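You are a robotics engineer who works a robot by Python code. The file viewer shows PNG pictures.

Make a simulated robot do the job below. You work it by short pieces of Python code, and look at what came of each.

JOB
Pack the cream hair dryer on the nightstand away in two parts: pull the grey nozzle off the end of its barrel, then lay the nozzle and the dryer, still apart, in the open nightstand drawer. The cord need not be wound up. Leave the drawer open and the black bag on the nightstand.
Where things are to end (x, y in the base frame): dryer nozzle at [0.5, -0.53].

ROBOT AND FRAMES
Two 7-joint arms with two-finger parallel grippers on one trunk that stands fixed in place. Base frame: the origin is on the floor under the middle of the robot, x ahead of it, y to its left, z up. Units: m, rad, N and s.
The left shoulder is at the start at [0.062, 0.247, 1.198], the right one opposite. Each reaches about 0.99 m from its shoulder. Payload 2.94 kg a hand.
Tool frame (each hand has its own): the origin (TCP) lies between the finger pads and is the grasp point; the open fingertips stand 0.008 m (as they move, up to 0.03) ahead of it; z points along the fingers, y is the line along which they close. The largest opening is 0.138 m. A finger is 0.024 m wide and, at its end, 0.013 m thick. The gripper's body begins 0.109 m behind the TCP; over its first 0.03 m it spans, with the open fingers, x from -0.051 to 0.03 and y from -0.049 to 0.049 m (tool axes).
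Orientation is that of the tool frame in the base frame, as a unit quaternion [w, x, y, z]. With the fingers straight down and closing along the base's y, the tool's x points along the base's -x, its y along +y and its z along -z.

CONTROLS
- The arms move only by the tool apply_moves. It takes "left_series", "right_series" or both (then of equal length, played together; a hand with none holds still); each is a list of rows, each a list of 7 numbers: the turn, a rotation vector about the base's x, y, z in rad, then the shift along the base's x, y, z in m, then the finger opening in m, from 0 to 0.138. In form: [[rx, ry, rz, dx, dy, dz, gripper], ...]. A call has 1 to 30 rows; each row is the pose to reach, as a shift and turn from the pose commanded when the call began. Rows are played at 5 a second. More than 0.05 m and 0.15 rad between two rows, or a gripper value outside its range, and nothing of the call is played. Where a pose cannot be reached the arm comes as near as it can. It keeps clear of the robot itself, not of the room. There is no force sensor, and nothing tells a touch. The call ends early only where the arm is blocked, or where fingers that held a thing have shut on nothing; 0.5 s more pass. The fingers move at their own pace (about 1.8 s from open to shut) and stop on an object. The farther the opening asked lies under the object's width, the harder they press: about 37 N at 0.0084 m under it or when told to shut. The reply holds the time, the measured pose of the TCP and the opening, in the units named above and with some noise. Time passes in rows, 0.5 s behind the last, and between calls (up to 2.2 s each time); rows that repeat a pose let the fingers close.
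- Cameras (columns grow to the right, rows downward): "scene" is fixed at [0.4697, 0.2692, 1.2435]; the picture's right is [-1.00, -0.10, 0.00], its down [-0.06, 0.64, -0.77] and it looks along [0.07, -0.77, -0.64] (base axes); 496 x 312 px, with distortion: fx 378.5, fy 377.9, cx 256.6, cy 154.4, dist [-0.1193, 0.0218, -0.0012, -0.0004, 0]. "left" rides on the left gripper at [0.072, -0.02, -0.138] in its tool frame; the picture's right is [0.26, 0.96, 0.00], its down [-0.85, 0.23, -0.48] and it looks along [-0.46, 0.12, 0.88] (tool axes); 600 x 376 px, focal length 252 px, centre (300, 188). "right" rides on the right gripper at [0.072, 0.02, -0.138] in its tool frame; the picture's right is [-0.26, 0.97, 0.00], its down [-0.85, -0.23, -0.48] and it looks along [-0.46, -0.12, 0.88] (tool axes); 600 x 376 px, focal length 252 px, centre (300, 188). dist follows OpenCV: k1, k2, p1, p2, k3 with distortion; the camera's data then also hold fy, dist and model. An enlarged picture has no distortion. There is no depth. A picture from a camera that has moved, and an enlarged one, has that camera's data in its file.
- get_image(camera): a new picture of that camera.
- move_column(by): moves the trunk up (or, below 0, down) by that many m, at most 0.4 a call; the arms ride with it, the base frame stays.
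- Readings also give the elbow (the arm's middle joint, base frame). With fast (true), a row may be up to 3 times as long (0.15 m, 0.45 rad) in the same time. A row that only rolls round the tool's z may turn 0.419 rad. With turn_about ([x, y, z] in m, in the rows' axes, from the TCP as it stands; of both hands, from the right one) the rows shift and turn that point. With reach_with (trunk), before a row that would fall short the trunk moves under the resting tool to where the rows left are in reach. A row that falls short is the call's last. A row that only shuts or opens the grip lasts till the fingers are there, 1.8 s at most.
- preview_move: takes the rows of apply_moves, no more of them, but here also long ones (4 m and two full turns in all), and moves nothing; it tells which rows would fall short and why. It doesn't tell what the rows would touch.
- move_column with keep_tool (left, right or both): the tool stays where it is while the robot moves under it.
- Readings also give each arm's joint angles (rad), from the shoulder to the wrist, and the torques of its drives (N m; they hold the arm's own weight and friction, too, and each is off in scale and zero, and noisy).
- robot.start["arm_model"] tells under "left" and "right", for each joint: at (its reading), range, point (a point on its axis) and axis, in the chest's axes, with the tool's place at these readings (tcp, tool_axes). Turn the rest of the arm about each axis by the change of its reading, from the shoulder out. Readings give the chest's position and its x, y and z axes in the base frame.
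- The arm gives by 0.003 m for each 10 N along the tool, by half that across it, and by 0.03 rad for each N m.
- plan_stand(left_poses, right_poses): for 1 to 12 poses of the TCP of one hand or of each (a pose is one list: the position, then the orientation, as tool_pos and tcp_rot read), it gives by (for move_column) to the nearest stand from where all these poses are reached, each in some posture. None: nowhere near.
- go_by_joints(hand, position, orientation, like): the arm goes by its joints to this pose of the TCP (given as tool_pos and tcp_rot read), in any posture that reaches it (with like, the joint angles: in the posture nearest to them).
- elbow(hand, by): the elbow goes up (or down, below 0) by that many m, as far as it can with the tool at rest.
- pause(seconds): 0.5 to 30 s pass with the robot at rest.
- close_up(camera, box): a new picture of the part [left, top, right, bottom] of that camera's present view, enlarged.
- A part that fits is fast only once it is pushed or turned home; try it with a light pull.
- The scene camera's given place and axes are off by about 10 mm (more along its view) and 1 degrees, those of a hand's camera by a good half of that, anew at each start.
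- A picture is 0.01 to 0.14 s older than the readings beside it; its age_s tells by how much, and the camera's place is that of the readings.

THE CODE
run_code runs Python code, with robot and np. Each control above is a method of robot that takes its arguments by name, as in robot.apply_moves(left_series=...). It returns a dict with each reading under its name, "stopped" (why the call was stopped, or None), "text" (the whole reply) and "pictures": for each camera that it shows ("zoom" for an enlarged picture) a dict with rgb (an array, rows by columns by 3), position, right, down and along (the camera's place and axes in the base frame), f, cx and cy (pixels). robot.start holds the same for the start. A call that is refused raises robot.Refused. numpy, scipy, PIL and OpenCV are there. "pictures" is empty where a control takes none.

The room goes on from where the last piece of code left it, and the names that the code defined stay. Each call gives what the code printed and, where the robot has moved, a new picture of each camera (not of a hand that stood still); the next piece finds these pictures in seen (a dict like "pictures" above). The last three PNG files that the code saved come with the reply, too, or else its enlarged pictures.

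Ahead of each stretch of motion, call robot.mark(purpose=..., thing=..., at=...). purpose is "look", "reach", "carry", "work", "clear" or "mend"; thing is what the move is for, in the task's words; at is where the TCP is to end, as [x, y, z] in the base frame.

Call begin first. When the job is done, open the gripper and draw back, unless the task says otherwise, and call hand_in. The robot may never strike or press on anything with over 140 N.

Request:
begin()

```text
The code runs in /workdir/runs/start0.
time: 0.0
left_tool_pos: [0.3474, -0.0659, 0.7683]
left_tcp_rot: [0.001, 0.0, 1.0, 0.0]
left_finger_gap: 0.1382
left_joint angles: [0.712, 0.199, -1.159, 2.098, 0.733, -2.011, 1.667]
left_joint torques: [15.07, -2.32, 6.91, 7.73, -1.02, 0.06, -0.1]
left_elbow: [0.2934, 0.2643, 0.9021]
right_tool_pos: [0.3286, -0.3913, 0.8051]
right_tcp_rot: [0.0, 0.0, 1.0, 0.0]
right_finger_gap: 0.1382
right_joint angles: [-0.112, 1.311, -0.234, 2.51, 1.084, -1.538, 0.92]
right_joint torques: [8.55, 11.84, 9.21, 5.24, -1.0, 0.07, -0.06]
right_elbow: [0.0418, -0.6113, 1.0878]
trunk travel left (down, up): [-0.366, 0.368]
chest position: [0.0278, -0.0003, 1.1957]
chest axes: [[0.9972, 0.0002, -0.0752], [-0.0002, 1.0, 0.0003], [0.0752, -0.0003, 0.9972]]
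at 0 s; pictures: scene, right, left
```

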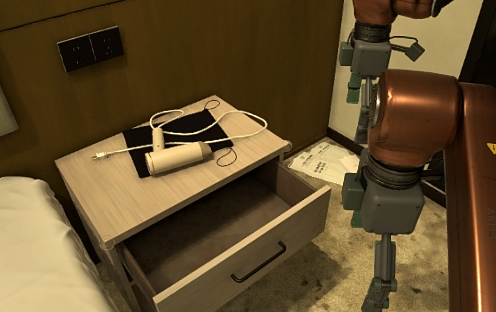

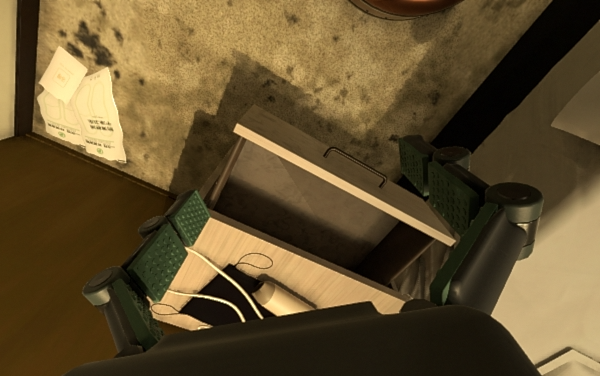

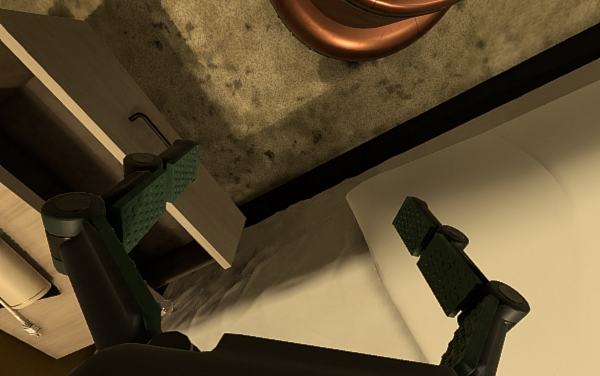

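```python
import json
from PIL import Image
print(robot.start.keys())
for k,v in robot.start['pictures'].items():
    print(k,{a:(b if a!='rgb' else b.shape) for a,b in v.items()})
print(robot.start['arm_model'])
z=robot.close_up(camera='scene',box=[80,85,280,211])
zs=z['pictures']['zoom']
print({a:(b if a!='rgb' else b.shape) for a,b in zs.items()})
z2=robot.close_up(camera='scene',box=[135,115,235,185])
z3=robot.close_up(camera='right',box=[190,220,370,340])
```

```text
dict_keys(['stopped', 'text', 'time', 'left_tool_pos', 'left_tcp_rot', 'left_finger_gap', 'left_joint angles', 'left_joint torques', 'left_elbow', 'right_tool_pos', 'right_tcp_rot', 'right_finger_gap', 'right_joint angles', 'right_joint torques', 'right_elbow', 'trunk travel left (down, up)', 'chest position', 'chest axes', 'pictures', 'arm_model'])
scene {'position': array([0.4697, 0.2692, 1.2435]), 'right': array([-0.9955, -0.0951,  0.    ]), 'down': array([-0.0607,  0.635 , -0.7701]), 'along': array([ 0.0733, -0.7666, -0.6379]), 'f': 378.5, 'cx': 256.6, 'cy': 154.4, 'fy': 377.9, 'dist': array([-0.1193,  0.0218, -0.0012, -0.0004,  0.    ]), 'model': 'radial', 'age_s': 0.112, 'rgb': (312, 496, 3)}
right {'position': array([ 0.2558, -0.3716,  0.9429]), 'right': array([ 2.619e-01,  9.650e-01, -1.000e-04]), 'down': array([ 0.8491, -0.2305,  0.4754]), 'along': array([ 0.4588, -0.1246, -0.8797]), 'f': 251.9, 'cx': 300.0, 'cy': 188.0, 'age_s': 0.043, 'rgb': (376, 600, 3)}
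left {'position': array([ 0.2753, -0.0862,  0.9074]), 'right': array([-0.2622,  0.965 ,  0.0024]), 'down': array([0.8493, 0.2295, 0.4754]), 'along': array([ 0.4582,  0.1267, -0.8798]), 'f': 251.9, 'cx': 300.0, 'cy': 188.0, 'age_s': 0.016, 'rgb': (376, 600, 3)}
{'left': {'at': [0.71297, 0.19967, -1.15907, 2.09771, 0.73321, -2.0101, 1.66644], 'range': [[-1.15192, 2.96706], [-0.40143, 2.56563], [-2.56563, 2.56563], [0.03491, 2.51327], [-2.86234, 2.86234], [-2.00713, 2.00713], [-3.00197, 3.00197]], 'point': [[0.0197, 0.1753, 0.0001], [0.034, 0.2477, 0.0051], [0.1071, 0.2619, -0.079], [0.2854, 0.2643, -0.2736], [0.2941, 0.1527, -0.2472], [0.3315, -0.0653, -0.1443], [0.3356, -0.0653, -0.1991]], 'axis': [[0.0, -0.9554, -0.2952], [0.7563, -0.1931, 0.625], [-0.6509, -0.1264, 0.7486], [-0.7193, -0.2125, -0.6614], [0.1176, 0.9011, -0.4174], [-0.9927, 0.0951, -0.0744], [-0.0747, -0.0003, 0.9972]], 'slides': [False, False, False, False, False, False, False], 'tcp': [0.3507, -0.0652, -0.4005], 'tool_axes': [[-0.9972, -0.0005, -0.0747], [-0.0005, 1.0, 0.0002], [0.0747, 0.0003, -0.9972]]}, 'right': {'at': [-0.1117, 1.31092, -0.23475, 2.50996, 1.0842, -1.53764, 0.92066], 'range': [[-1.15192, 2.96706], [-0.40143, 2.56563], [-2.56563, 2.56563], [0.03491, 2.51327], [-2.86234, 2.86234], [-2.00713, 2.00713], [-3.00197, 3.00197]], 'point': [[0.0197, -0.1745, 0.0002], [0.0173, -0.2484, 0.0003], [0.0107, -0.3569, -0.0281], [0.0251, -0.609, -0.1049], [0.1151, -0.5384, -0.1168], [0.3094, -0.391, -0.1101], [0.3135, -0.391, -0.165]], 'axis': [[-0.0001, -0.9552, 0.2958], [-0.9938, 0.033, 0.1062], [-0.0592, -0.9655, -0.2535], [0.3228, -0.2588, 0.9104], [0.6055, 0.7958, 0.0115], [0.794, -0.605, 0.0602], [0.075, -0.0008, -0.9972]], 'slides': [False, False, False, False, False, False, False], 'tcp': [0.3287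, -0.3912, -0.3664], 'tool_axes': [[-0.9972, -0.0005, -0.075], [-0.0004, 1.0, -0.0008], [0.075, -0.0008, -0.9972]]}}
{'position': array([0.4697, 0.2692, 1.2435]), 'right': array([-0.9955, -0.0951,  0.    ]), 'down': array([-0.0607,  0.635 , -0.7701]), 'along': array([ 0.0733, -0.7666, -0.6379]), 'f': 907.3, 'cx': 437.8, 'cy': 171.3, 'age_s': 0.112, 'rgb': (312, 496, 3)}
at 0 s; pictures: 002_zoom.png, 003_zoom.png, 004_zoom.png
```

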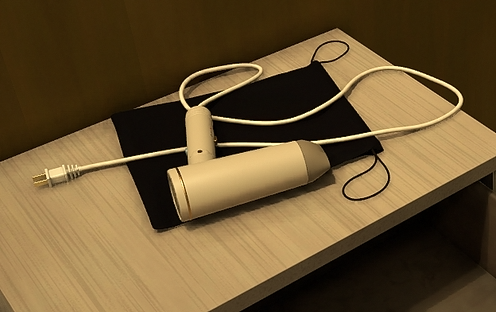

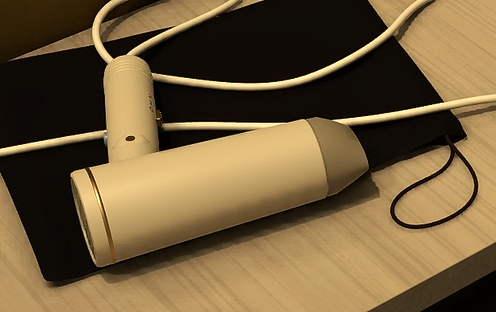

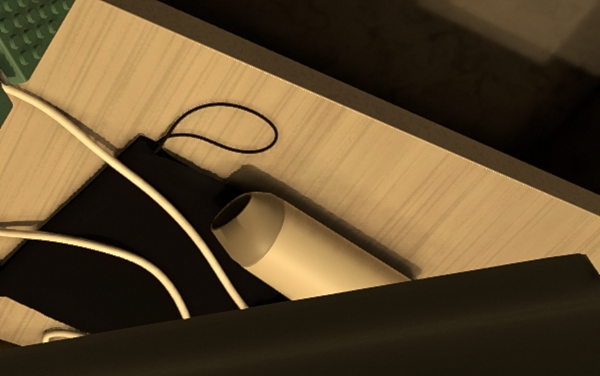

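```python
import cv2
from scipy.spatial.transform import Rotation as Rot
S0=dict(robot.start['pictures'])
def ray(p,u,v):
    f=p['f'];fy=p.get('fy',f)
    if 'dist' in p and p['dist'] is not None:
        K=np.array([[f,0,p['cx']],[0,fy,p['cy']],[0,0,1.]])
        x,y=cv2.undistortPoints(np.array([[[u,v]]],float),K,np.array(p['dist']))[0,0]
    else:
        x=(u-p['cx'])/f;y=(v-p['cy'])/fy
    d=np.array(p['along'])+x*np.array(p['right'])+y*np.array(p['down'])
    return np.array(p['position']),d/np.linalg.norm(d)
def onz(p,u,v,z):
    o,d=ray(p,u,v);return o+d*(z-o[2])/d[2]
def tri(*obs):
    A=np.zeros((3,3));b=np.zeros(3);rs=[]
    for p,u,v in obs:
        o,d=ray(p,u,v);M=np.eye(3)-np.outer(d,d);A+=M;b+=M@o;rs.append((M,o))
    X=np.linalg.solve(A,b)
    return X.round(4),[round(float(np.linalg.norm(M@(X-o))),4) for M,o in rs]
def proj(p,X):
    X=np.atleast_2d(np.array(X,float))-p['position']
    c=np.stack([X@p['right'],X@p['down'],X@p['along']],1)
    f=p['f'];fy=p.get('fy',f)
    K=np.array([[f,0,p['cx']],[0,fy,p['cy']],[0,0,1.]])
    d=np.array(p['dist']) if p.get('dist') is not None else np.zeros(5)
    return cv2.projectPoints(c,np.zeros(3),np.zeros(3),K,d)[0][:,0]
def save(p,name,s=2,gamma=1.0,pts=None):
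    a=(255*(p['rgb']/255.)**gamma).astype(np.uint8)
    a=cv2.resize(a,None,fx=s,fy=s,interpolation=cv2.INTER_CUBIC)
    if pts is not None:
        for u,v in proj(p,pts):
            cv2.circle(a,(int((u+.5)*s),int((v+.5)*s)),2,(255,0,0),-1)
    Image.fromarray(a).save(name)
def zoom(cam,box):
    return robot.close_up(camera=cam,box=box)['pictures']['zoom']
Z1=zs;Z2=z2['pictures']['zoom'];Z3=z3['pictures']['zoom']
Z4=zoom('scene',[85,140,345,312])
Z5=zoom('right',[170,90,470,320])
Z6=zoom('left',[0,150,300,376])
save(Z4,'a.png',2,0.6);save(Z5,'b.png',2,0.6);save(Z6,'c.png',2,0.6)
for z in (Z4,Z5,Z6):print(z['rgb'].shape,z['f'],z['cx'],z['cy'])
```

```text
(312, 496, 3) 653.5 324.6 25.3
(376, 600, 3) 411.7 267.3 160.2
(376, 600, 3) 419.0 499.1 63.2
at 0 s; pictures: a.png, b.png, c.png
```

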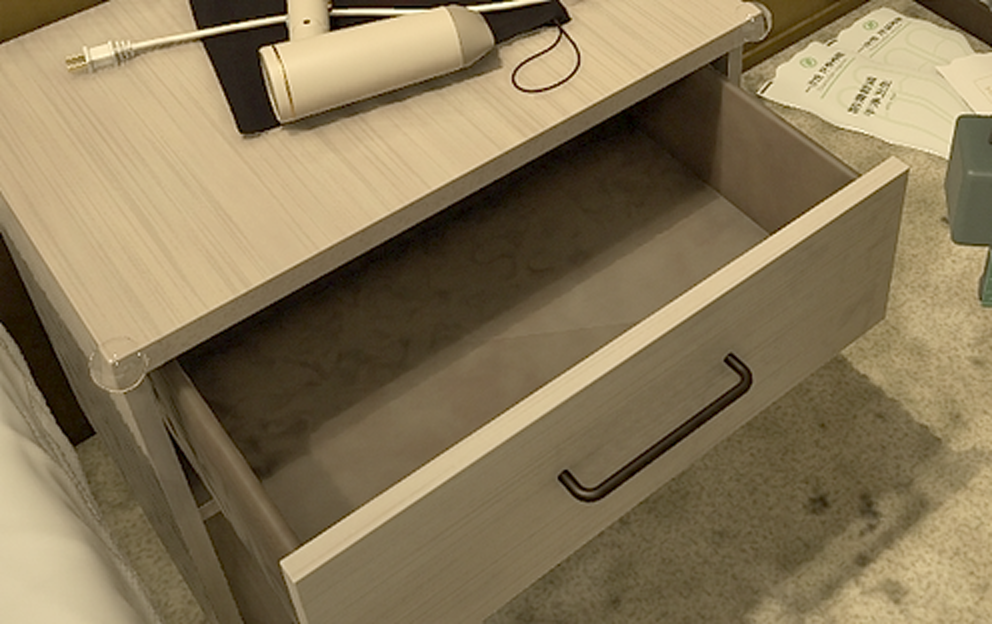

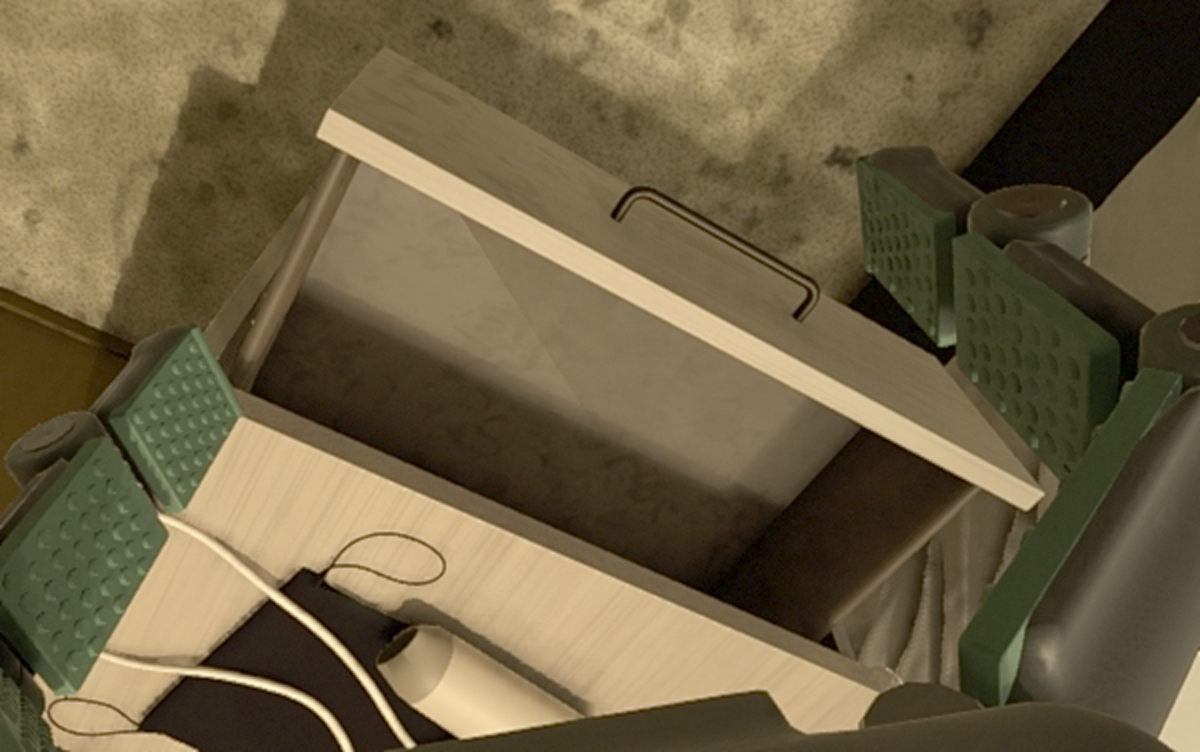

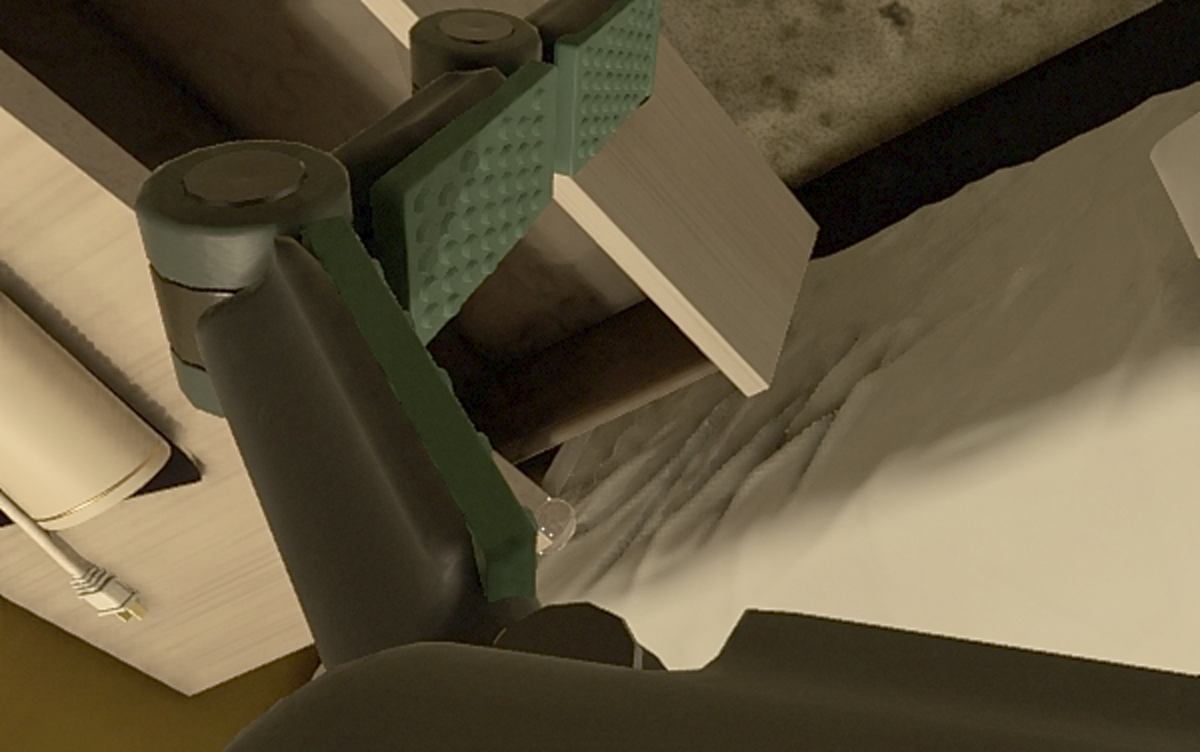

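```python
def h(p,u,v,s=2):return (p,(u+.5)/s-.5,(v+.5)/s-.5)
print('front L outer',tri(h(Z4,294,582),h(Z5,1045,494),h(Z6,769,387)),tri(h(Z5,1045,494),h(Z6,769,387)))
print('front L inner',tri(h(Z4,281,562),h(Z5,1028,511),h(Z6,749,397)))
print('front R outer',tri(h(Z4,909,169),h(Z5,330,110)))
print('front R inner',tri(h(Z4,892,156),h(Z5,317,135)))
print('front R bottom',tri(h(Z4,884,318),h(Z5,386,46)))
print('handle L',tri(h(Z4,564,476),h(Z5,799,317)))
print('handle R',tri(h(Z4,730,359),h(Z5,617,216)))
print('corner L top',tri(h(Z4,118,362),h(Z6,552,524)))
print('plug',tri(h(Z4,68,64),h(Z6,135,616)))
print('bag corner',tri(h(Z4,243,135),h(Z6,202,480)))
print('bag corner R',tri((Z2,467,137),(Z3,139,133)))
print('string root',tri((Z2,448,137),(Z3,156,148)))
print('nozzle tip',tri((Z2,364,148),(Z3,231,211)))
print('top back L corner',tri((S0['scene'],55,161),h(Z6,190,696)))
```

```text
front L outer (array([ 0.7278, -0.1211,  0.4839]), [0.0046, 0.001, 0.0052]) (array([ 0.7233, -0.1241,  0.4903]), [0.0025, 0.0025])
front L inner (array([ 0.7398, -0.133 ,  0.4848]), [0.005, 0.0008, 0.0053])
front R outer (array([ 0.3334, -0.5089,  0.4893]), [0.0024, 0.0024])
front R inner (array([ 0.3455, -0.5217,  0.4897]), [0.0012, 0.0012])
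front R bottom (array([ 0.3325, -0.5081,  0.3002]), [0.0026, 0.0026])
handle L (array([ 0.584 , -0.2569,  0.4021]), [0.002, 0.002])
handle R (array([ 0.4693, -0.3702,  0.4045]), [0.0022, 0.0022])
corner L top (array([ 0.8905, -0.2556,  0.5017]), [0.0031, 0.0031])
plug (array([ 1.0523, -0.5471,  0.5188]), [0.0068, 0.0068])
bag corner (array([ 0.8695, -0.4691,  0.5229]), [0.0059, 0.0059])
bag corner R (array([ 0.6268, -0.6439,  0.5123]), [0.0007, 0.0007])
string root (array([ 0.6385, -0.6337,  0.5192]), [0.001, 0.001])
nozzle tip (array([ 0.6885, -0.5887,  0.5431]), [0.0005, 0.0005])
top back L corner (array([ 1.1715, -0.5313,  0.5122]), [0.0087, 0.0087])
at 0 s; pictures: none, as the robot has not moved
```

```python
th=np.radians(44.6)
U=np.array([np.cos(th),np.sin(th),0]);V=np.array([np.sin(th),-np.cos(th),0]);Zv=np.array([0,0,1.])
def uv(X):X=np.array(X);return np.array([X@U,X@V,X[2]]).round(4)
def B(u,v,z):return u*U+v*V+z*Zv
def plan(p,z,name,u0=-0.25,u1=0.55,v0=0.5,v1=1.35,s=1200,gamma=0.6):
    us=np.arange(u1,u0,-1/s);vs=np.arange(v1,v0,-1/s)
    uu,vv=np.meshgrid(us,vs)
    X=uu.reshape(-1,1)*U+vv.reshape(-1,1)*V+z*Zv
    Xc=X-p['position'];zc=Xc@p['along'];x=Xc@p['right']/zc;y=Xc@p['down']/zc
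    if p.get('dist') is not None:
        k1,k2,p1,p2,k3=p['dist'];r2=x*x+y*y;g=1+k1*r2+k2*r2**2
        x,y=x*g+2*p1*x*y+p2*(r2+2*x*x),y*g+p1*(r2+2*y*y)+2*p2*x*y
    mx=(p['f']*x+p['cx']);my=(p.get('fy',p['f'])*y+p['cy']);mx[zc<0.01]=-9
    a=(255*(p['rgb']/255.)**gamma).astype(np.uint8)
    im=cv2.remap(a,mx.reshape(uu.shape).astype('f4'),my.reshape(uu.shape).astype('f4'),cv2.INTER_CUBIC)
    st=0.1 if s<1500 else 0.05
    for u in np.arange(np.ceil(u0/st)*st,u1,st):
        c=int(round((u1-u)*s));cv2.line(im,(c,0),(c,im.shape[0]),(0,160,255),1);cv2.putText(im,'%.2f'%u,(c+2,14),0,0.5,(0,255,255))
    for v in np.arange(np.ceil(v0/st)*st,v1,st):
        r=int(round((v1-v)*s));cv2.line(im,(0,r),(im.shape[1],r),(0,160,255),1);cv2.putText(im,'%.2f'%v,(2,r-2),0,0.5,(0,255,255))
    Image.fromarray(im).save(name)
plan(S0['scene'],0.517,'a.png');plan(Z1,0.517,'b.png');plan(Z5,0.517,'c.png')
```

```text
at 0 s; pictures: a.png, b.png, c.png
```

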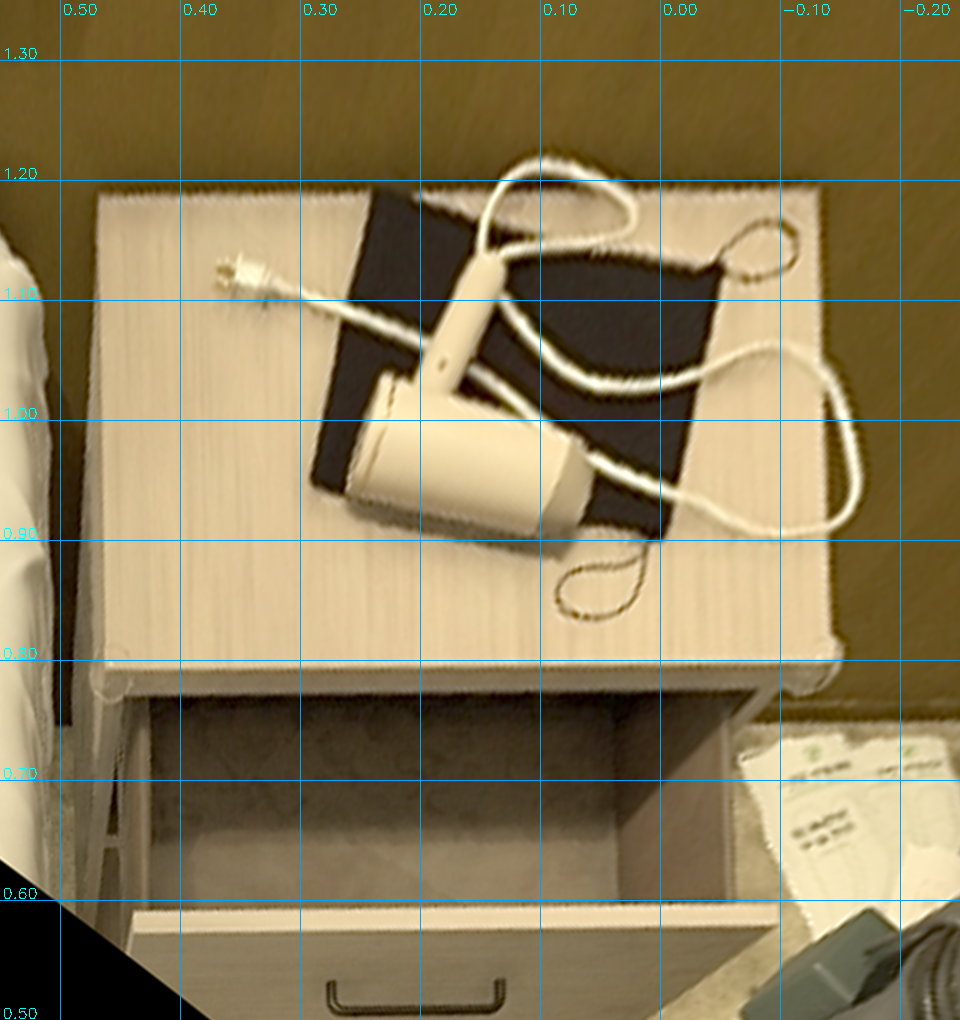

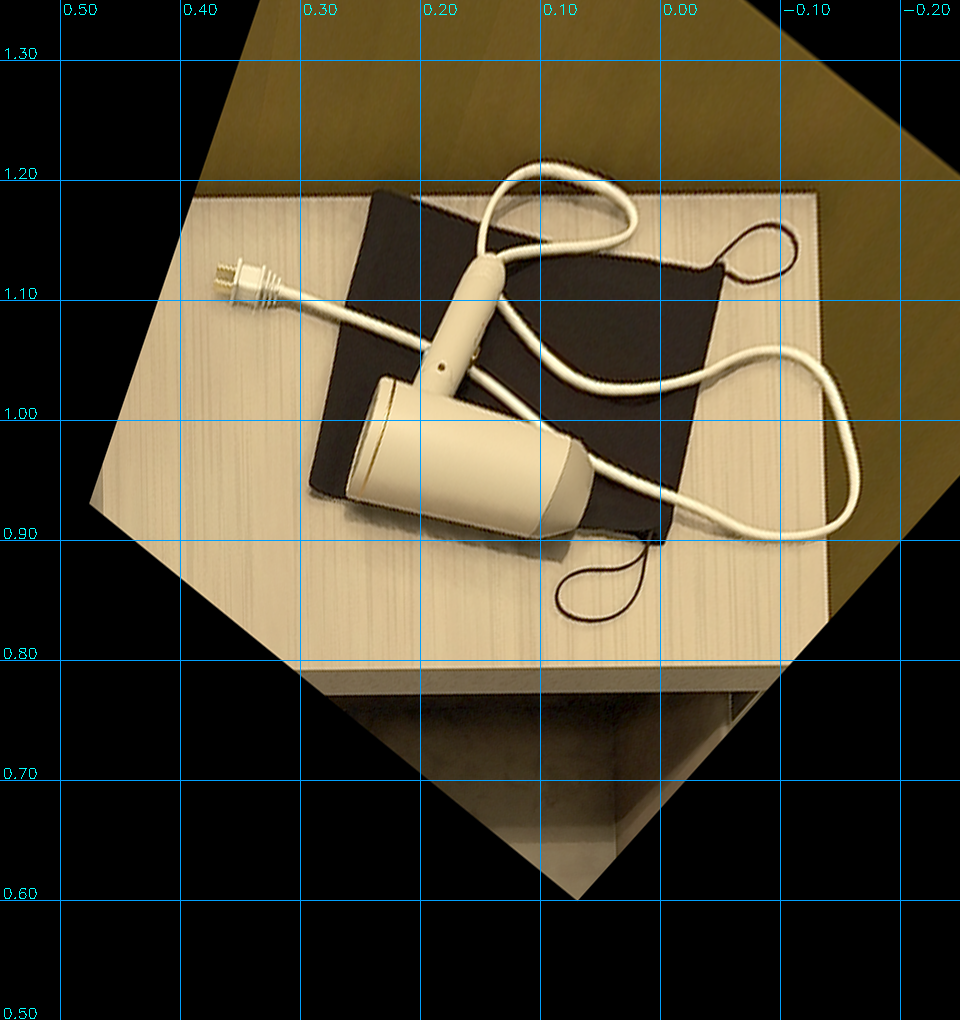

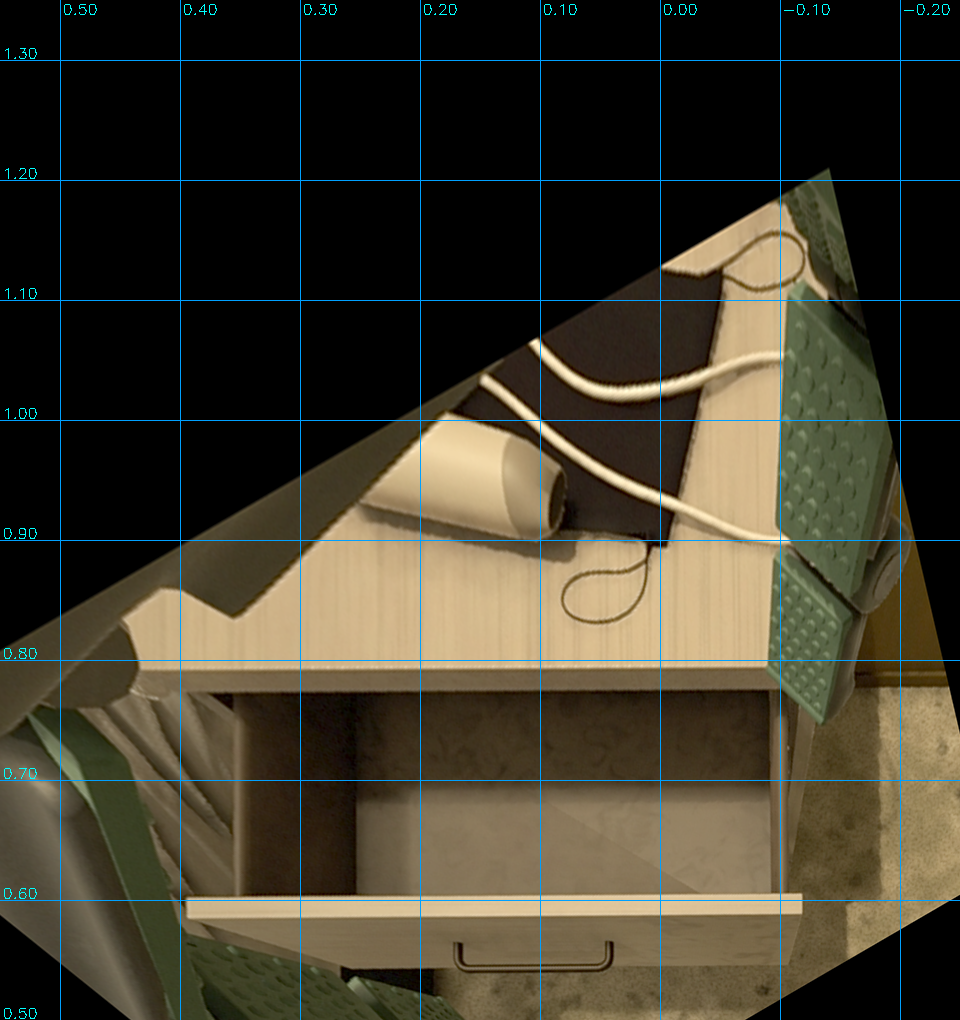

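```python
Z7=zoom('scene',[140,122,222,180]);Z8=zoom('right',[235,262,335,325]);Z9=zoom('left',[0,220,120,340])
save(Z7,'a.png',2.5,0.7);save(Z8,'b.png',2,0.7);save(Z9,'c.png',2,0.7)
for z in (Z7,Z8,Z9):print(z['rgb'].shape,z['f'],z['cx'],z['cy'])
```

```text
(312, 496, 3) 2004.1 651.9 173.7
(376, 600, 3) 1503.1 389.5 -441.7
(376, 600, 3) 789.1 940.0 -100.3
at 0 s; pictures: a.png, b.png, c.png
```

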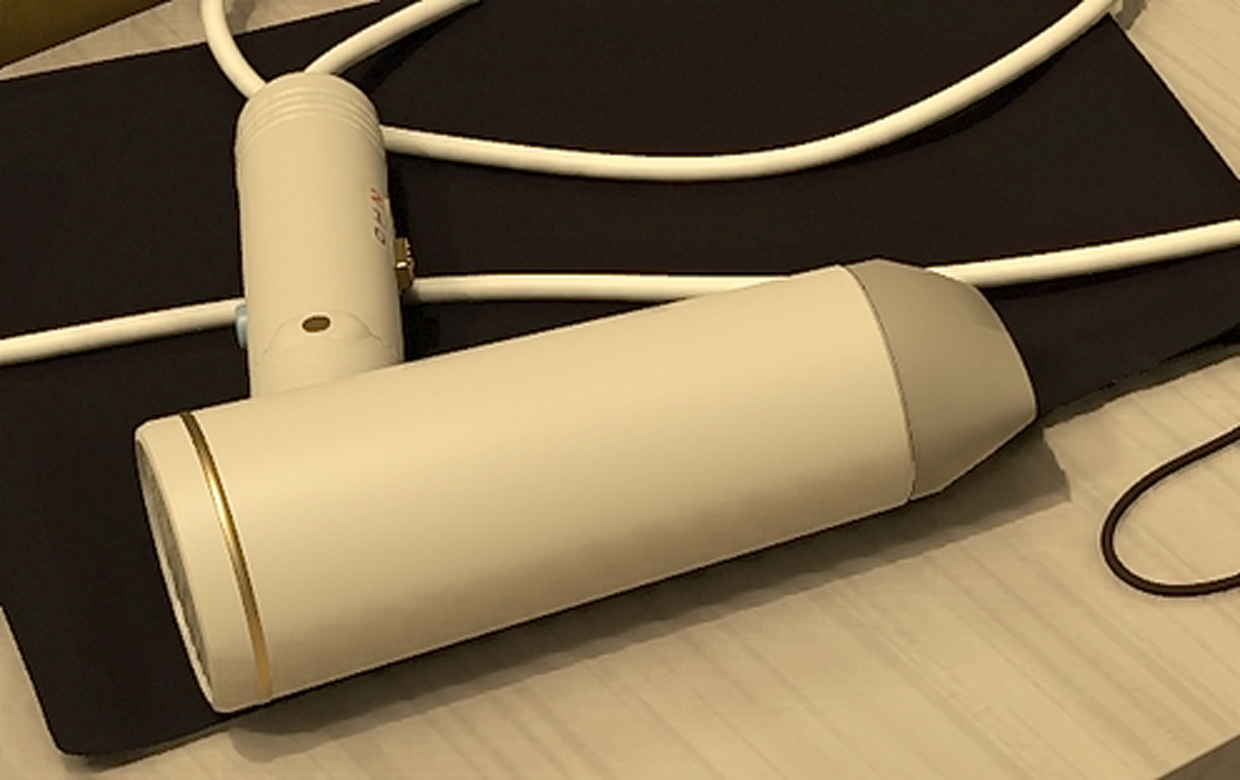

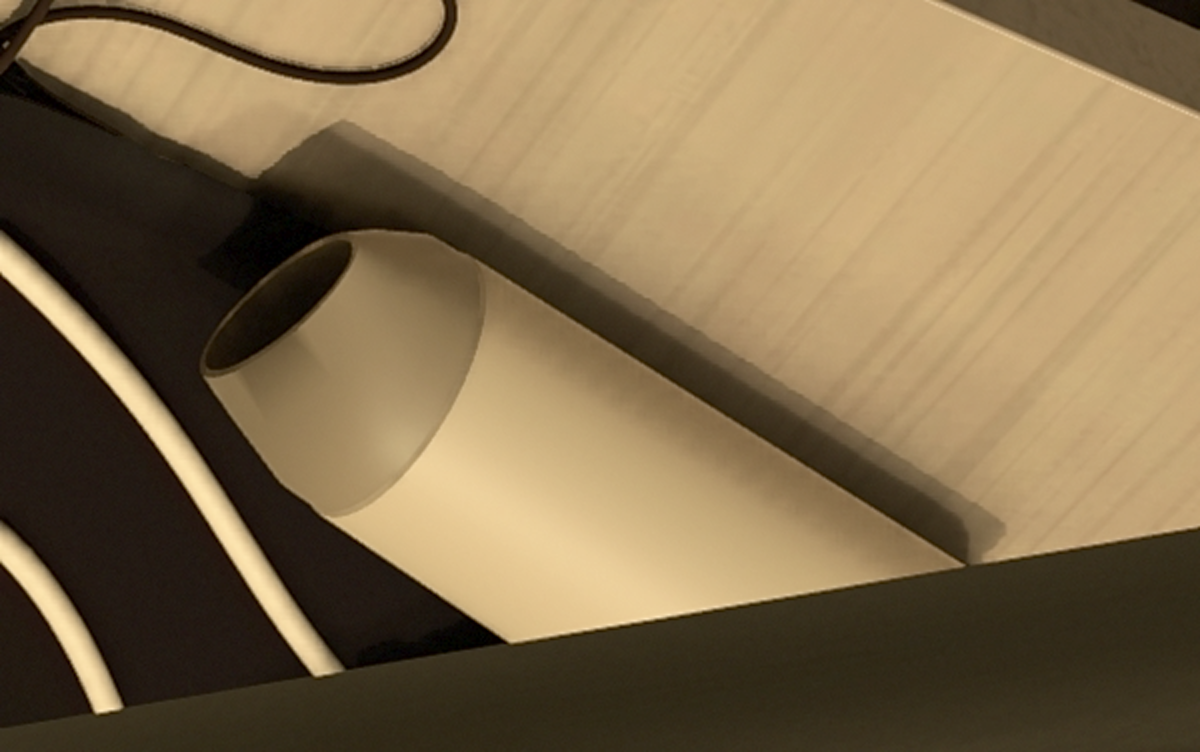

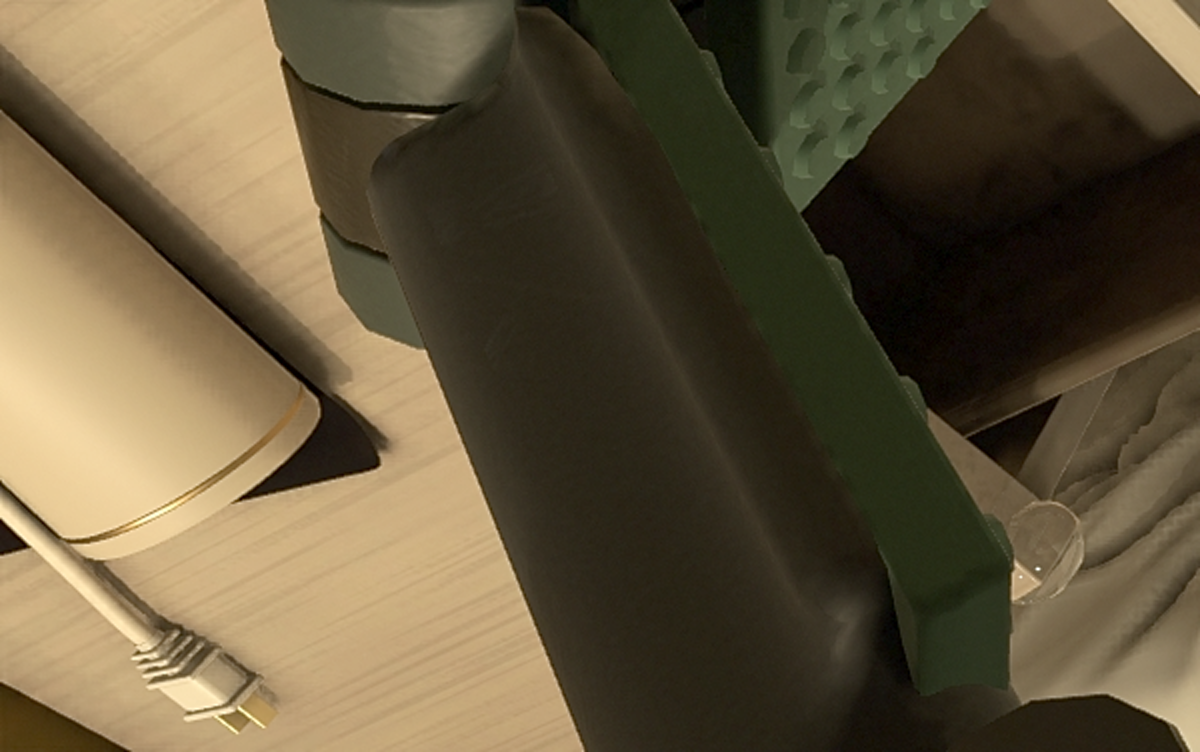

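```python
from scipy.optimize import least_squares
def hp(pts,s):return (np.array(pts,float)+.5)/s-.5
seam7=hp([(840,266),(862,288),(882,327),(900,378),(911,430),(914,475),(909,500)],2.5)
seam8=hp([(470,254),(484,275),(484,315),(470,365),(443,422),(405,472),(365,505),(335,517)],2)
gold7=hp([(185,413),(202,452),(222,508),(243,575),(258,638),(266,692)],2.5)
gold9=hp([(301,383),(297,405),(270,436),(220,476),(160,512),(110,534),(70,541)],2)
tip8=hp([(203,368),(215,332),(250,288),(295,253),(340,234),(357,248),(345,282),(305,325),(255,360),(220,377)],2)
tip7=hp([(975,287),(1000,320),(1022,362),(1034,400),(1035,416)],2.5)
tt=np.linspace(0,2*np.pi,720)
def frame(yaw,pit):
    a=np.array([np.cos(yaw)*np.cos(pit),np.sin(yaw)*np.cos(pit),np.sin(pit)]);b=np.cross(Zv,a);b/=np.linalg.norm(b);return a,b,np.cross(a,b)
def ring(c,b,n,r1,r2=None):
    r2=r1 if r2 is None else r2
    return c+np.outer(np.cos(tt),b)*r1+np.outer(np.sin(tt),n)*r2
def dist(p,curve,pts):
    q=proj(p,curve);A=q[:-1];D=q[1:]-A
    out=[]
    for x in pts:
        t=np.clip(((x-A)*D).sum(1)/((D*D).sum(1)+1e-12),0,1);out.append(np.linalg.norm(A+D*t[:,None]-x,axis=1).min())
    return np.array(out)
def res(x):
    c=x[:3];a,b,n=frame(x[3],x[4]);r,L,R,l,e1,e2=x[5:]
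    return np.r_[dist(Z7,ring(c,b,n,r),seam7),dist(Z8,ring(c,b,n,r),seam8),dist(Z7,ring(c-a*L,b,n,R),gold7),0.1*dist(Z9,ring(c-a*L,b,n,R),gold9),dist(Z8,ring(c+a*l,b,n,e1,e2),tip8),dist(Z7,ring(c+a*l,b,n,e1,e2),tip7)]
x0=np.r_[0.715,-0.575,0.548,np.radians(210),0,0.029,0.14,0.034,0.03,0.022,0.012]
f=least_squares(res,x0,x_scale=0.01);x=f.x
print(x.round(4),np.degrees(x[3:5]),np.abs(f.fun).max(),uv(x[:3]))
a,b,n=frame(x[3],x[4]);print('gold',x[:3]-a*x[6],uv(x[:3]-a*x[6]))
print('handle end',uv(onz(*h(Z7,310,140,2.5),0.545)),'screw',uv(onz(*h(Z7,316,324,2.5),0.563)))
def quat(R):
    q=Rot.from_matrix(R).as_quat();return [q[3],q[0],q[1],q[2]]
def Rq(q):return Rot.from_quat([q[1],q[2],q[3],q[0]]).as_matrix()
def Rzx(z,x):
    z=np.array(z,float);z/=np.linalg.norm(z);x=np.array(x,float);x=x-z*(x@z);x/=np.linalg.norm(x);return np.stack([x,np.cross(z,x),z],1)
C=x[:3].copy();A=a.copy()
for tl in (0,20,40):
  for sg in (1,-1):
    t=np.radians(tl)
    RL=Rzx(-Zv*np.cos(t)+A*np.sin(t),sg*A)
    r=robot.plan_stand(left_poses=[list(C-A*0.10)+quat(RL)])
    print(tl,sg,r['text'])
```

```text
[ 0.718  -0.5781  0.5388  3.6147  0.0482  0.028   0.1447  0.0434  0.0284
  0.0221  0.0105] [207.10818788   2.75962367] 3.057849081898776 [0.1054 0.9158 0.5388]
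gold [ 0.84665855 -0.51223741  0.5318705 ] [0.2432 0.9592 0.5319]
handle end [0.1635 1.0727 0.545 ] screw [0.2039 0.9864 0.563 ]
0 1 by: None
0 -1 by: None
20 1 by: None
20 -1 by: None
40 1 by: None
40 -1 by: None
at 0 s; pictures: scene
```

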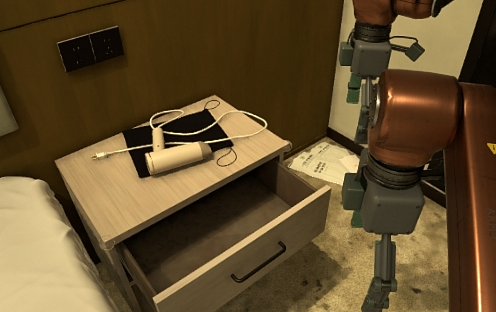

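```python
sil7=hp([(230,405),(420,362),(700,296),(830,267),(300,688),(600,595),(890,508)],2.5)
sil8=hp([(500,273),(700,397),(950,555),(345,524),(505,638)],2)
def silres(p,pts,c,a,r,L,R):
    out=[]
    for u,v in pts:
        o,d=ray(p,u,v);nn=np.cross(d,a);nn/=np.linalg.norm(nn)
        s=np.linalg.lstsq(np.stack([a,-d,nn],1),o-c,rcond=None)[0][0]
        out.append((abs((o-c)@nn)-(r+(R-r)*(-s)/L))*1800)
    return np.array(out)
def res2(x):
    c=x[:3];a,b,n=frame(x[3],x[4]);r,L,R,l,e1,e2=x[5:]
    return np.r_[res(x),silres(Z7,sil7,c,a,r,L,R),silres(Z8,sil8,c,a,r,L,R)]
f=least_squares(res2,x0,x_scale=0.01);x=f.x
print(x.round(4),np.degrees(x[3:5]),np.abs(f.fun).max(),uv(x[:3]))
a,b,n=frame(x[3],x[4]);C=x[:3].copy();A=a.copy();print('gold',C-a*x[6],uv(C-a*x[6]))
def ps(l=None,r=None):
    k={}
    if l is not None:k['left_poses']=[list(map(float,p))+list(map(float,quat(R))) for p,R in l]
    if r is not None:k['right_poses']=[list(map(float,p))+list(map(float,quat(R))) for p,R in r]
    return robot.plan_stand(**k)
r=ps(r=[(C+A*0.01,Rzx(-Zv,A))]);print(r['text'],r.keys())
Ah=A*[1,1,0];Ah/=np.linalg.norm(Ah);Hh=np.cross(Zv,Ah)
print(Ah,Hh)
for tl in (0,20,40):
  for t2 in (20,40,60,80):
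    t=np.radians(tl);s=np.radians(t2)
    RL=Rzx((-Zv*np.cos(s)+Hh*np.sin(s))*np.cos(t)+A*np.sin(t),-A)
    print(tl,t2,ps(l=[(C-A*0.08,RL)])['text'])
for P in [B(0.25,0.70,0.36),B(0.25,0.70,0.6),B(0.2,0.8,0.6),B(0.15,0.70,0.62),B(0.15,0.70,0.36),B(0.0,0.72,0.36)]:
    print(P.round(3),[ps(l=[(P,Rzx(-Zv,xx))])['text'] for xx in (U,-U)],[ps(r=[(P,Rzx(-Zv,xx))])['text'] for xx in (U,-U)])
```

```text
[ 0.7192 -0.5767  0.5398  3.6586 -0.0129  0.0272  0.1444  0.0318  0.0294
  0.0229  0.0111] [209.61947914  -0.74121592] 2.4077381025418365 [0.1071 0.9156 0.5398]
gold [ 0.84470048 -0.5053638   0.54166508] [0.2466 0.9529 0.5417]
by: -0.3 dict_keys(['stopped', 'text', 'by', 'pictures'])
[-0.86932695 -0.49423744 -0.        ] [ 0.49423744 -0.86932695  0.        ]
0 20 by: None
0 40 by: None
0 60 by: None
0 80 by: None
20 20 by: None
20 40 by: None
20 60 by: None
20 80 by: None
40 20 by: None
40 40 by: None
40 60 by: None
40 80 by: None
[ 0.67  -0.323  0.36 ] ['by: None', 'by: None'] ['by: -0.3', 'by: -0.3']
[ 0.67  -0.323  0.6  ] ['by: None', 'by: None'] ['by: -0.2', 'by: -0.2']
[ 0.704 -0.429  0.6  ] ['by: None', 'by: None'] ['by: -0.3', 'by: -0.3']
[ 0.598 -0.393  0.62 ] ['by: None', 'by: None'] ['by: -0.1', 'by: -0.1']
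[ 0.598 -0.393  0.36 ] ['by: None', 'by: None'] ['by: -0.3', 'by: -0.3']
[ 0.506 -0.513  0.36 ] ['by: None', 'by: None'] ['by: -0.3', 'by: -0.3']
at 0 s; pictures: scene
```

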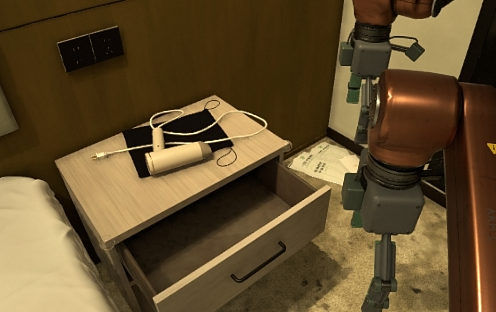

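```python
def onplane(p,u,v,n,c):
    o,d=ray(p,u,v);return o+d*(c-o@n)/(d@n)
def line_from(p1,a1,b1,p2,a2,b2,vv=0.7):
    M=[];y=[]
    for p,a,b in ((p1,a1,b1),(p2,a2,b2)):
        o,d1=ray(*h(p,*a));_,d2=ray(*h(p,*b));n=np.cross(d1,d2);M.append(n);y.append(n@o)
    M.append(V);y.append(vv);return uv(np.linalg.solve(np.array(M),y))
print('right floor edge',line_from(Z4,(650,135),(770,234),Z5,(255,385),(358,165)))
print('right side top',line_from(Z4,(712,66),(860,174),Z5,(240,380),(345,158)))
for uu in (-0.09,-0.08):print('R floor',uv(onplane(*h(Z4,745,213),U,uu)))
print('left side top',line_from(Z4,(170,372),(290,545),Z5,(835,615),(970,492)))
for uu in (0.39,0.40):print('L floor',uv(onplane(*h(Z5,820,468),U,uu)),uv(onplane(*h(Z6,620,312),U,uu)))
def Rlean(xd,deg):
    t=np.radians(deg);xd=np.array(xd,float);return Rzx(-Zv*np.cos(t)+xd*np.sin(t),xd)
rp=[(C-Ah*0.06+Zv*0.012,Rlean(Ah,10)),(B(0.22,0.72,0.68),Rlean(-U,10)),(B(-0.015,0.728,0.36),Rlean(-U,10)),(B(0.18,0.71,0.36),Rlean(V,10)),(B(0.3,0.71,0.36),Rlean(-V,10))]
print(ps(r=rp)['text'],[ps(r=[q])['by'] for q in rp])
for vv in (0.68,0.72,0.76,0.8):print(vv,[ps(l=[(B(0.28,vv,0.67),Rzx(V,xx))])['by'] for xx in (U,-U)])
Z10=zoom('scene',[320,0,450,150]);save(Z10,'a.png',3,0.6)
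Z11=zoom('scene',[320,140,450,312]);save(Z11,'b.png',3,0.6)
```

```text
right floor edge [-0.0981  0.7     0.319 ]
right side top [-0.1015  0.7     0.4669]
R floor [-0.09    0.7481  0.3306]
R floor [-0.08    0.7382  0.3455]
left side top [0.4215 0.7    0.4457]
L floor [0.39   0.7272 0.3393] [0.39   0.7607 0.3627]
L floor [0.4    0.7332 0.3264] [0.4    0.7806 0.3413]
by: None [None, -0.2, -0.3, -0.3, -0.3]
0.68 [-0.3, -0.3]
0.72 [-0.3, -0.3]
0.76 [-0.3, -0.3]
0.8 [-0.3, -0.3]
at 0 s; pictures: scene, a.png, b.png
```

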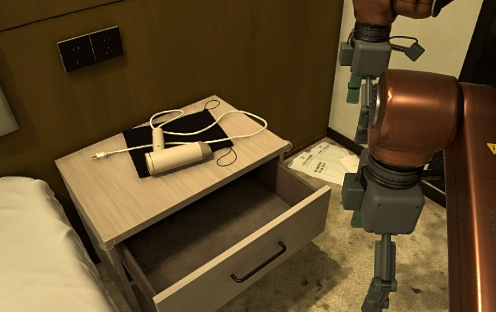

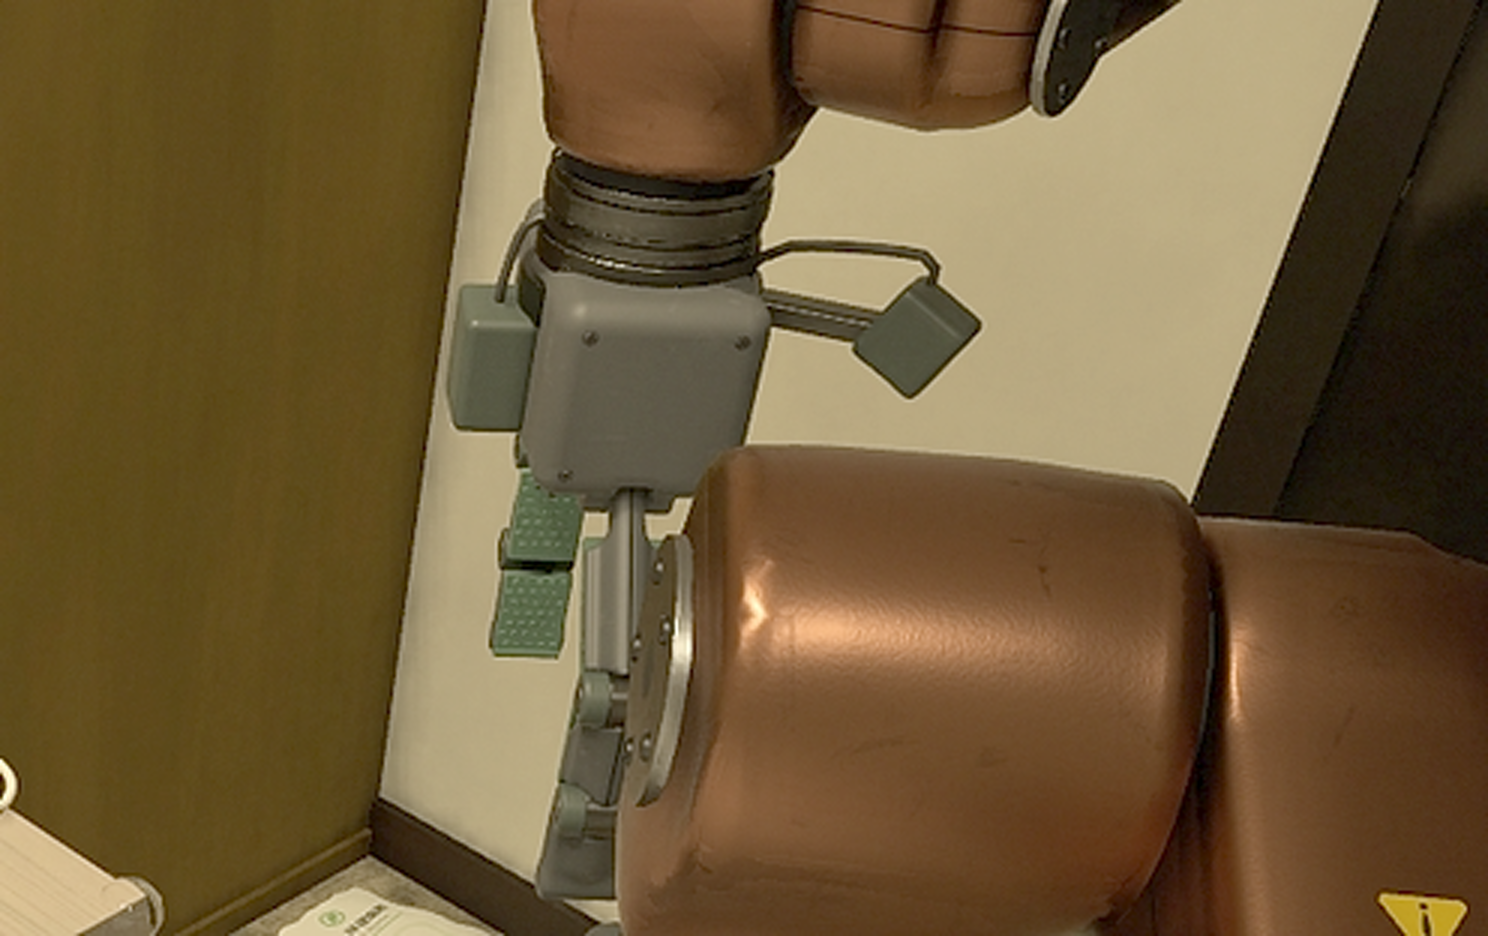

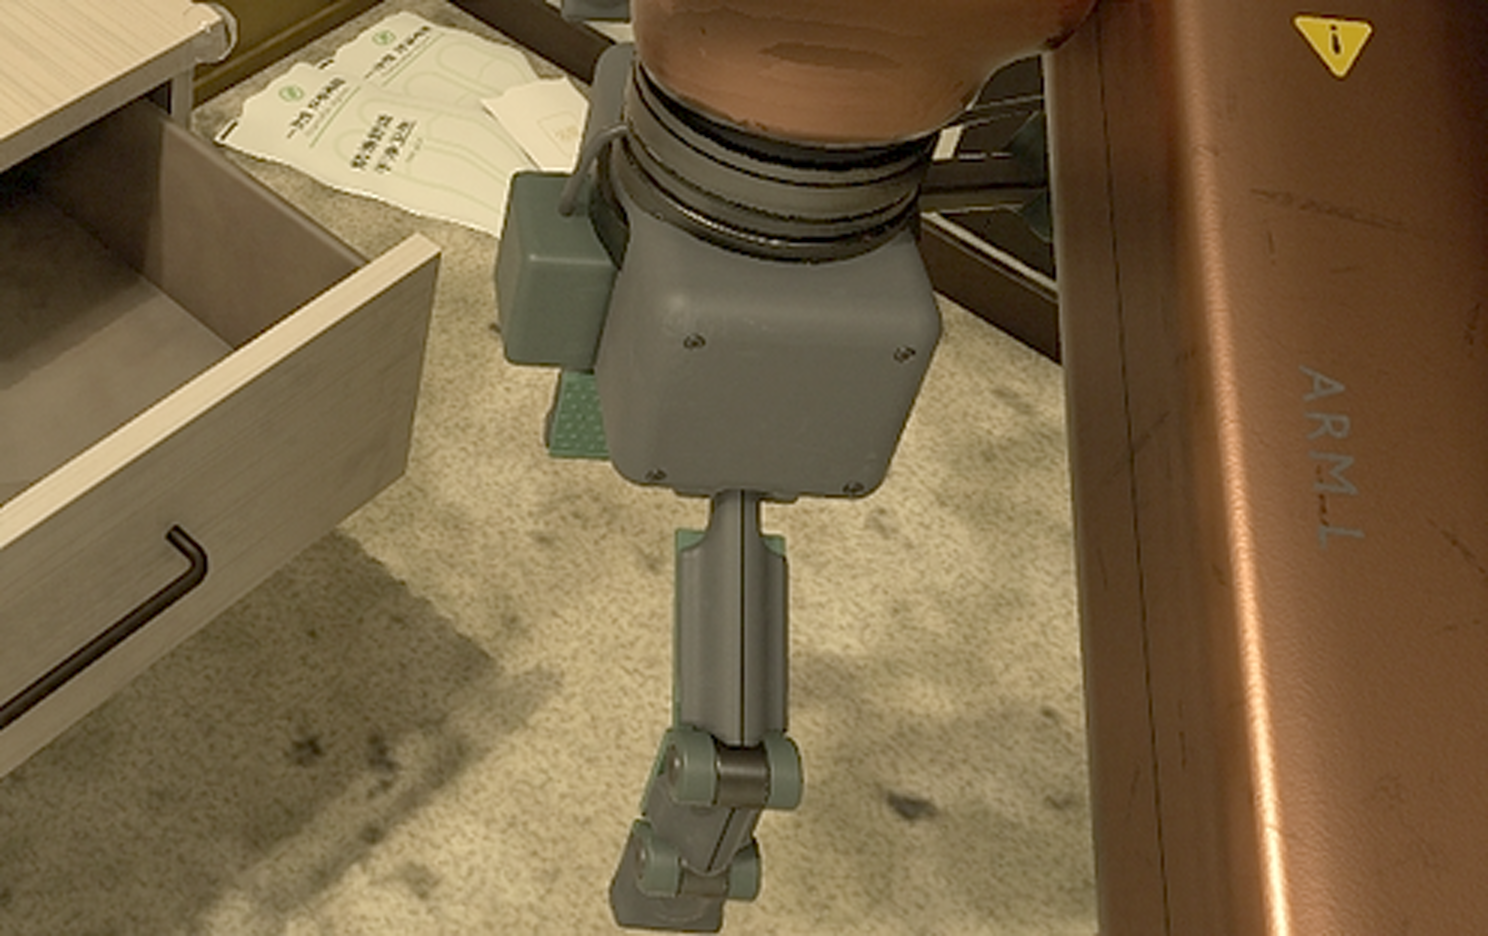

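```python
for q in [(980,325),(908,398),(855,345),(935,280)]:
    print(onplane(*h(Z10,*q,3),np.array([0,1,0.]),-0.355).round(3)-np.array([0.3286,-0.3913,0.8051]))
for q in [(765,320),(545,320),(530,480),(595,700),(570,815),(540,890),(610,895)]:
    print(q,onplane(*h(Z10,*q,3),np.array([0,1,0.]),-0.345 if q[1]<500 else -0.31).round(3)-np.array([0.3286,-0.3913,0.8051]))
for s in (0.04,0.06,0.08):
  for roll in (0,8,16):
    print(s,roll,[ps(r=[(C-Ah*s+Zv*0.012,Rot.from_rotvec(Ah*np.radians(roll)).as_matrix()@Rlean(Ah,l))])['by'] for l in (-20,-10,-5,0,5,10)])
print(Rot.from_rotvec(Ah*np.radians(10)).as_matrix()@Rlean(Ah,0))
```

```text
[-0.0896  0.0363  0.1749]
[-0.0756  0.0363  0.1519]
[-0.0566  0.0363  0.1679]
[-0.0736  0.0363  0.1869]
(765, 320) [-0.0276  0.0463  0.1779]
(545, 320) [0.0324 0.0463 0.1759]
(530, 480) [0.0284 0.0463 0.1259]
(595, 700) [0.0044 0.0813 0.0729]
(570, 815) [0.0044 0.0813 0.0309]
(540, 890) [0.0084 0.0813 0.0009]
(610, 895) [-0.0136  0.0813  0.0009]
0.04 0 [-0.3, -0.3, -0.3, -0.3, -0.3, None]
0.04 8 [-0.3, -0.3, -0.3, -0.3, -0.3, -0.3]
0.04 16 [-0.3, -0.3, -0.3, -0.3, -0.3, -0.3]
0.06 0 [-0.3, -0.3, -0.3, -0.3, None, None]
0.06 8 [-0.3, -0.3, -0.3, -0.3, -0.3, -0.3]
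0.06 16 [-0.3, -0.3, -0.3, -0.3, -0.3, -0.3]
0.08 0 [-0.3, -0.3, -0.3, None, None, None]
0.08 8 [-0.3, -0.3, -0.3, -0.3, -0.3, None]
0.08 16 [-0.3, -0.3, -0.3, -0.3, -0.3, -0.3]
[[-8.69326951e-01 -4.86728867e-01  8.58234316e-02]
 [-4.94237445e-01  8.56119922e-01 -1.50957041e-01]
 [-1.77641910e-17 -1.73648178e-01 -9.84807753e-01]]
at 0 s; pictures: scene
```

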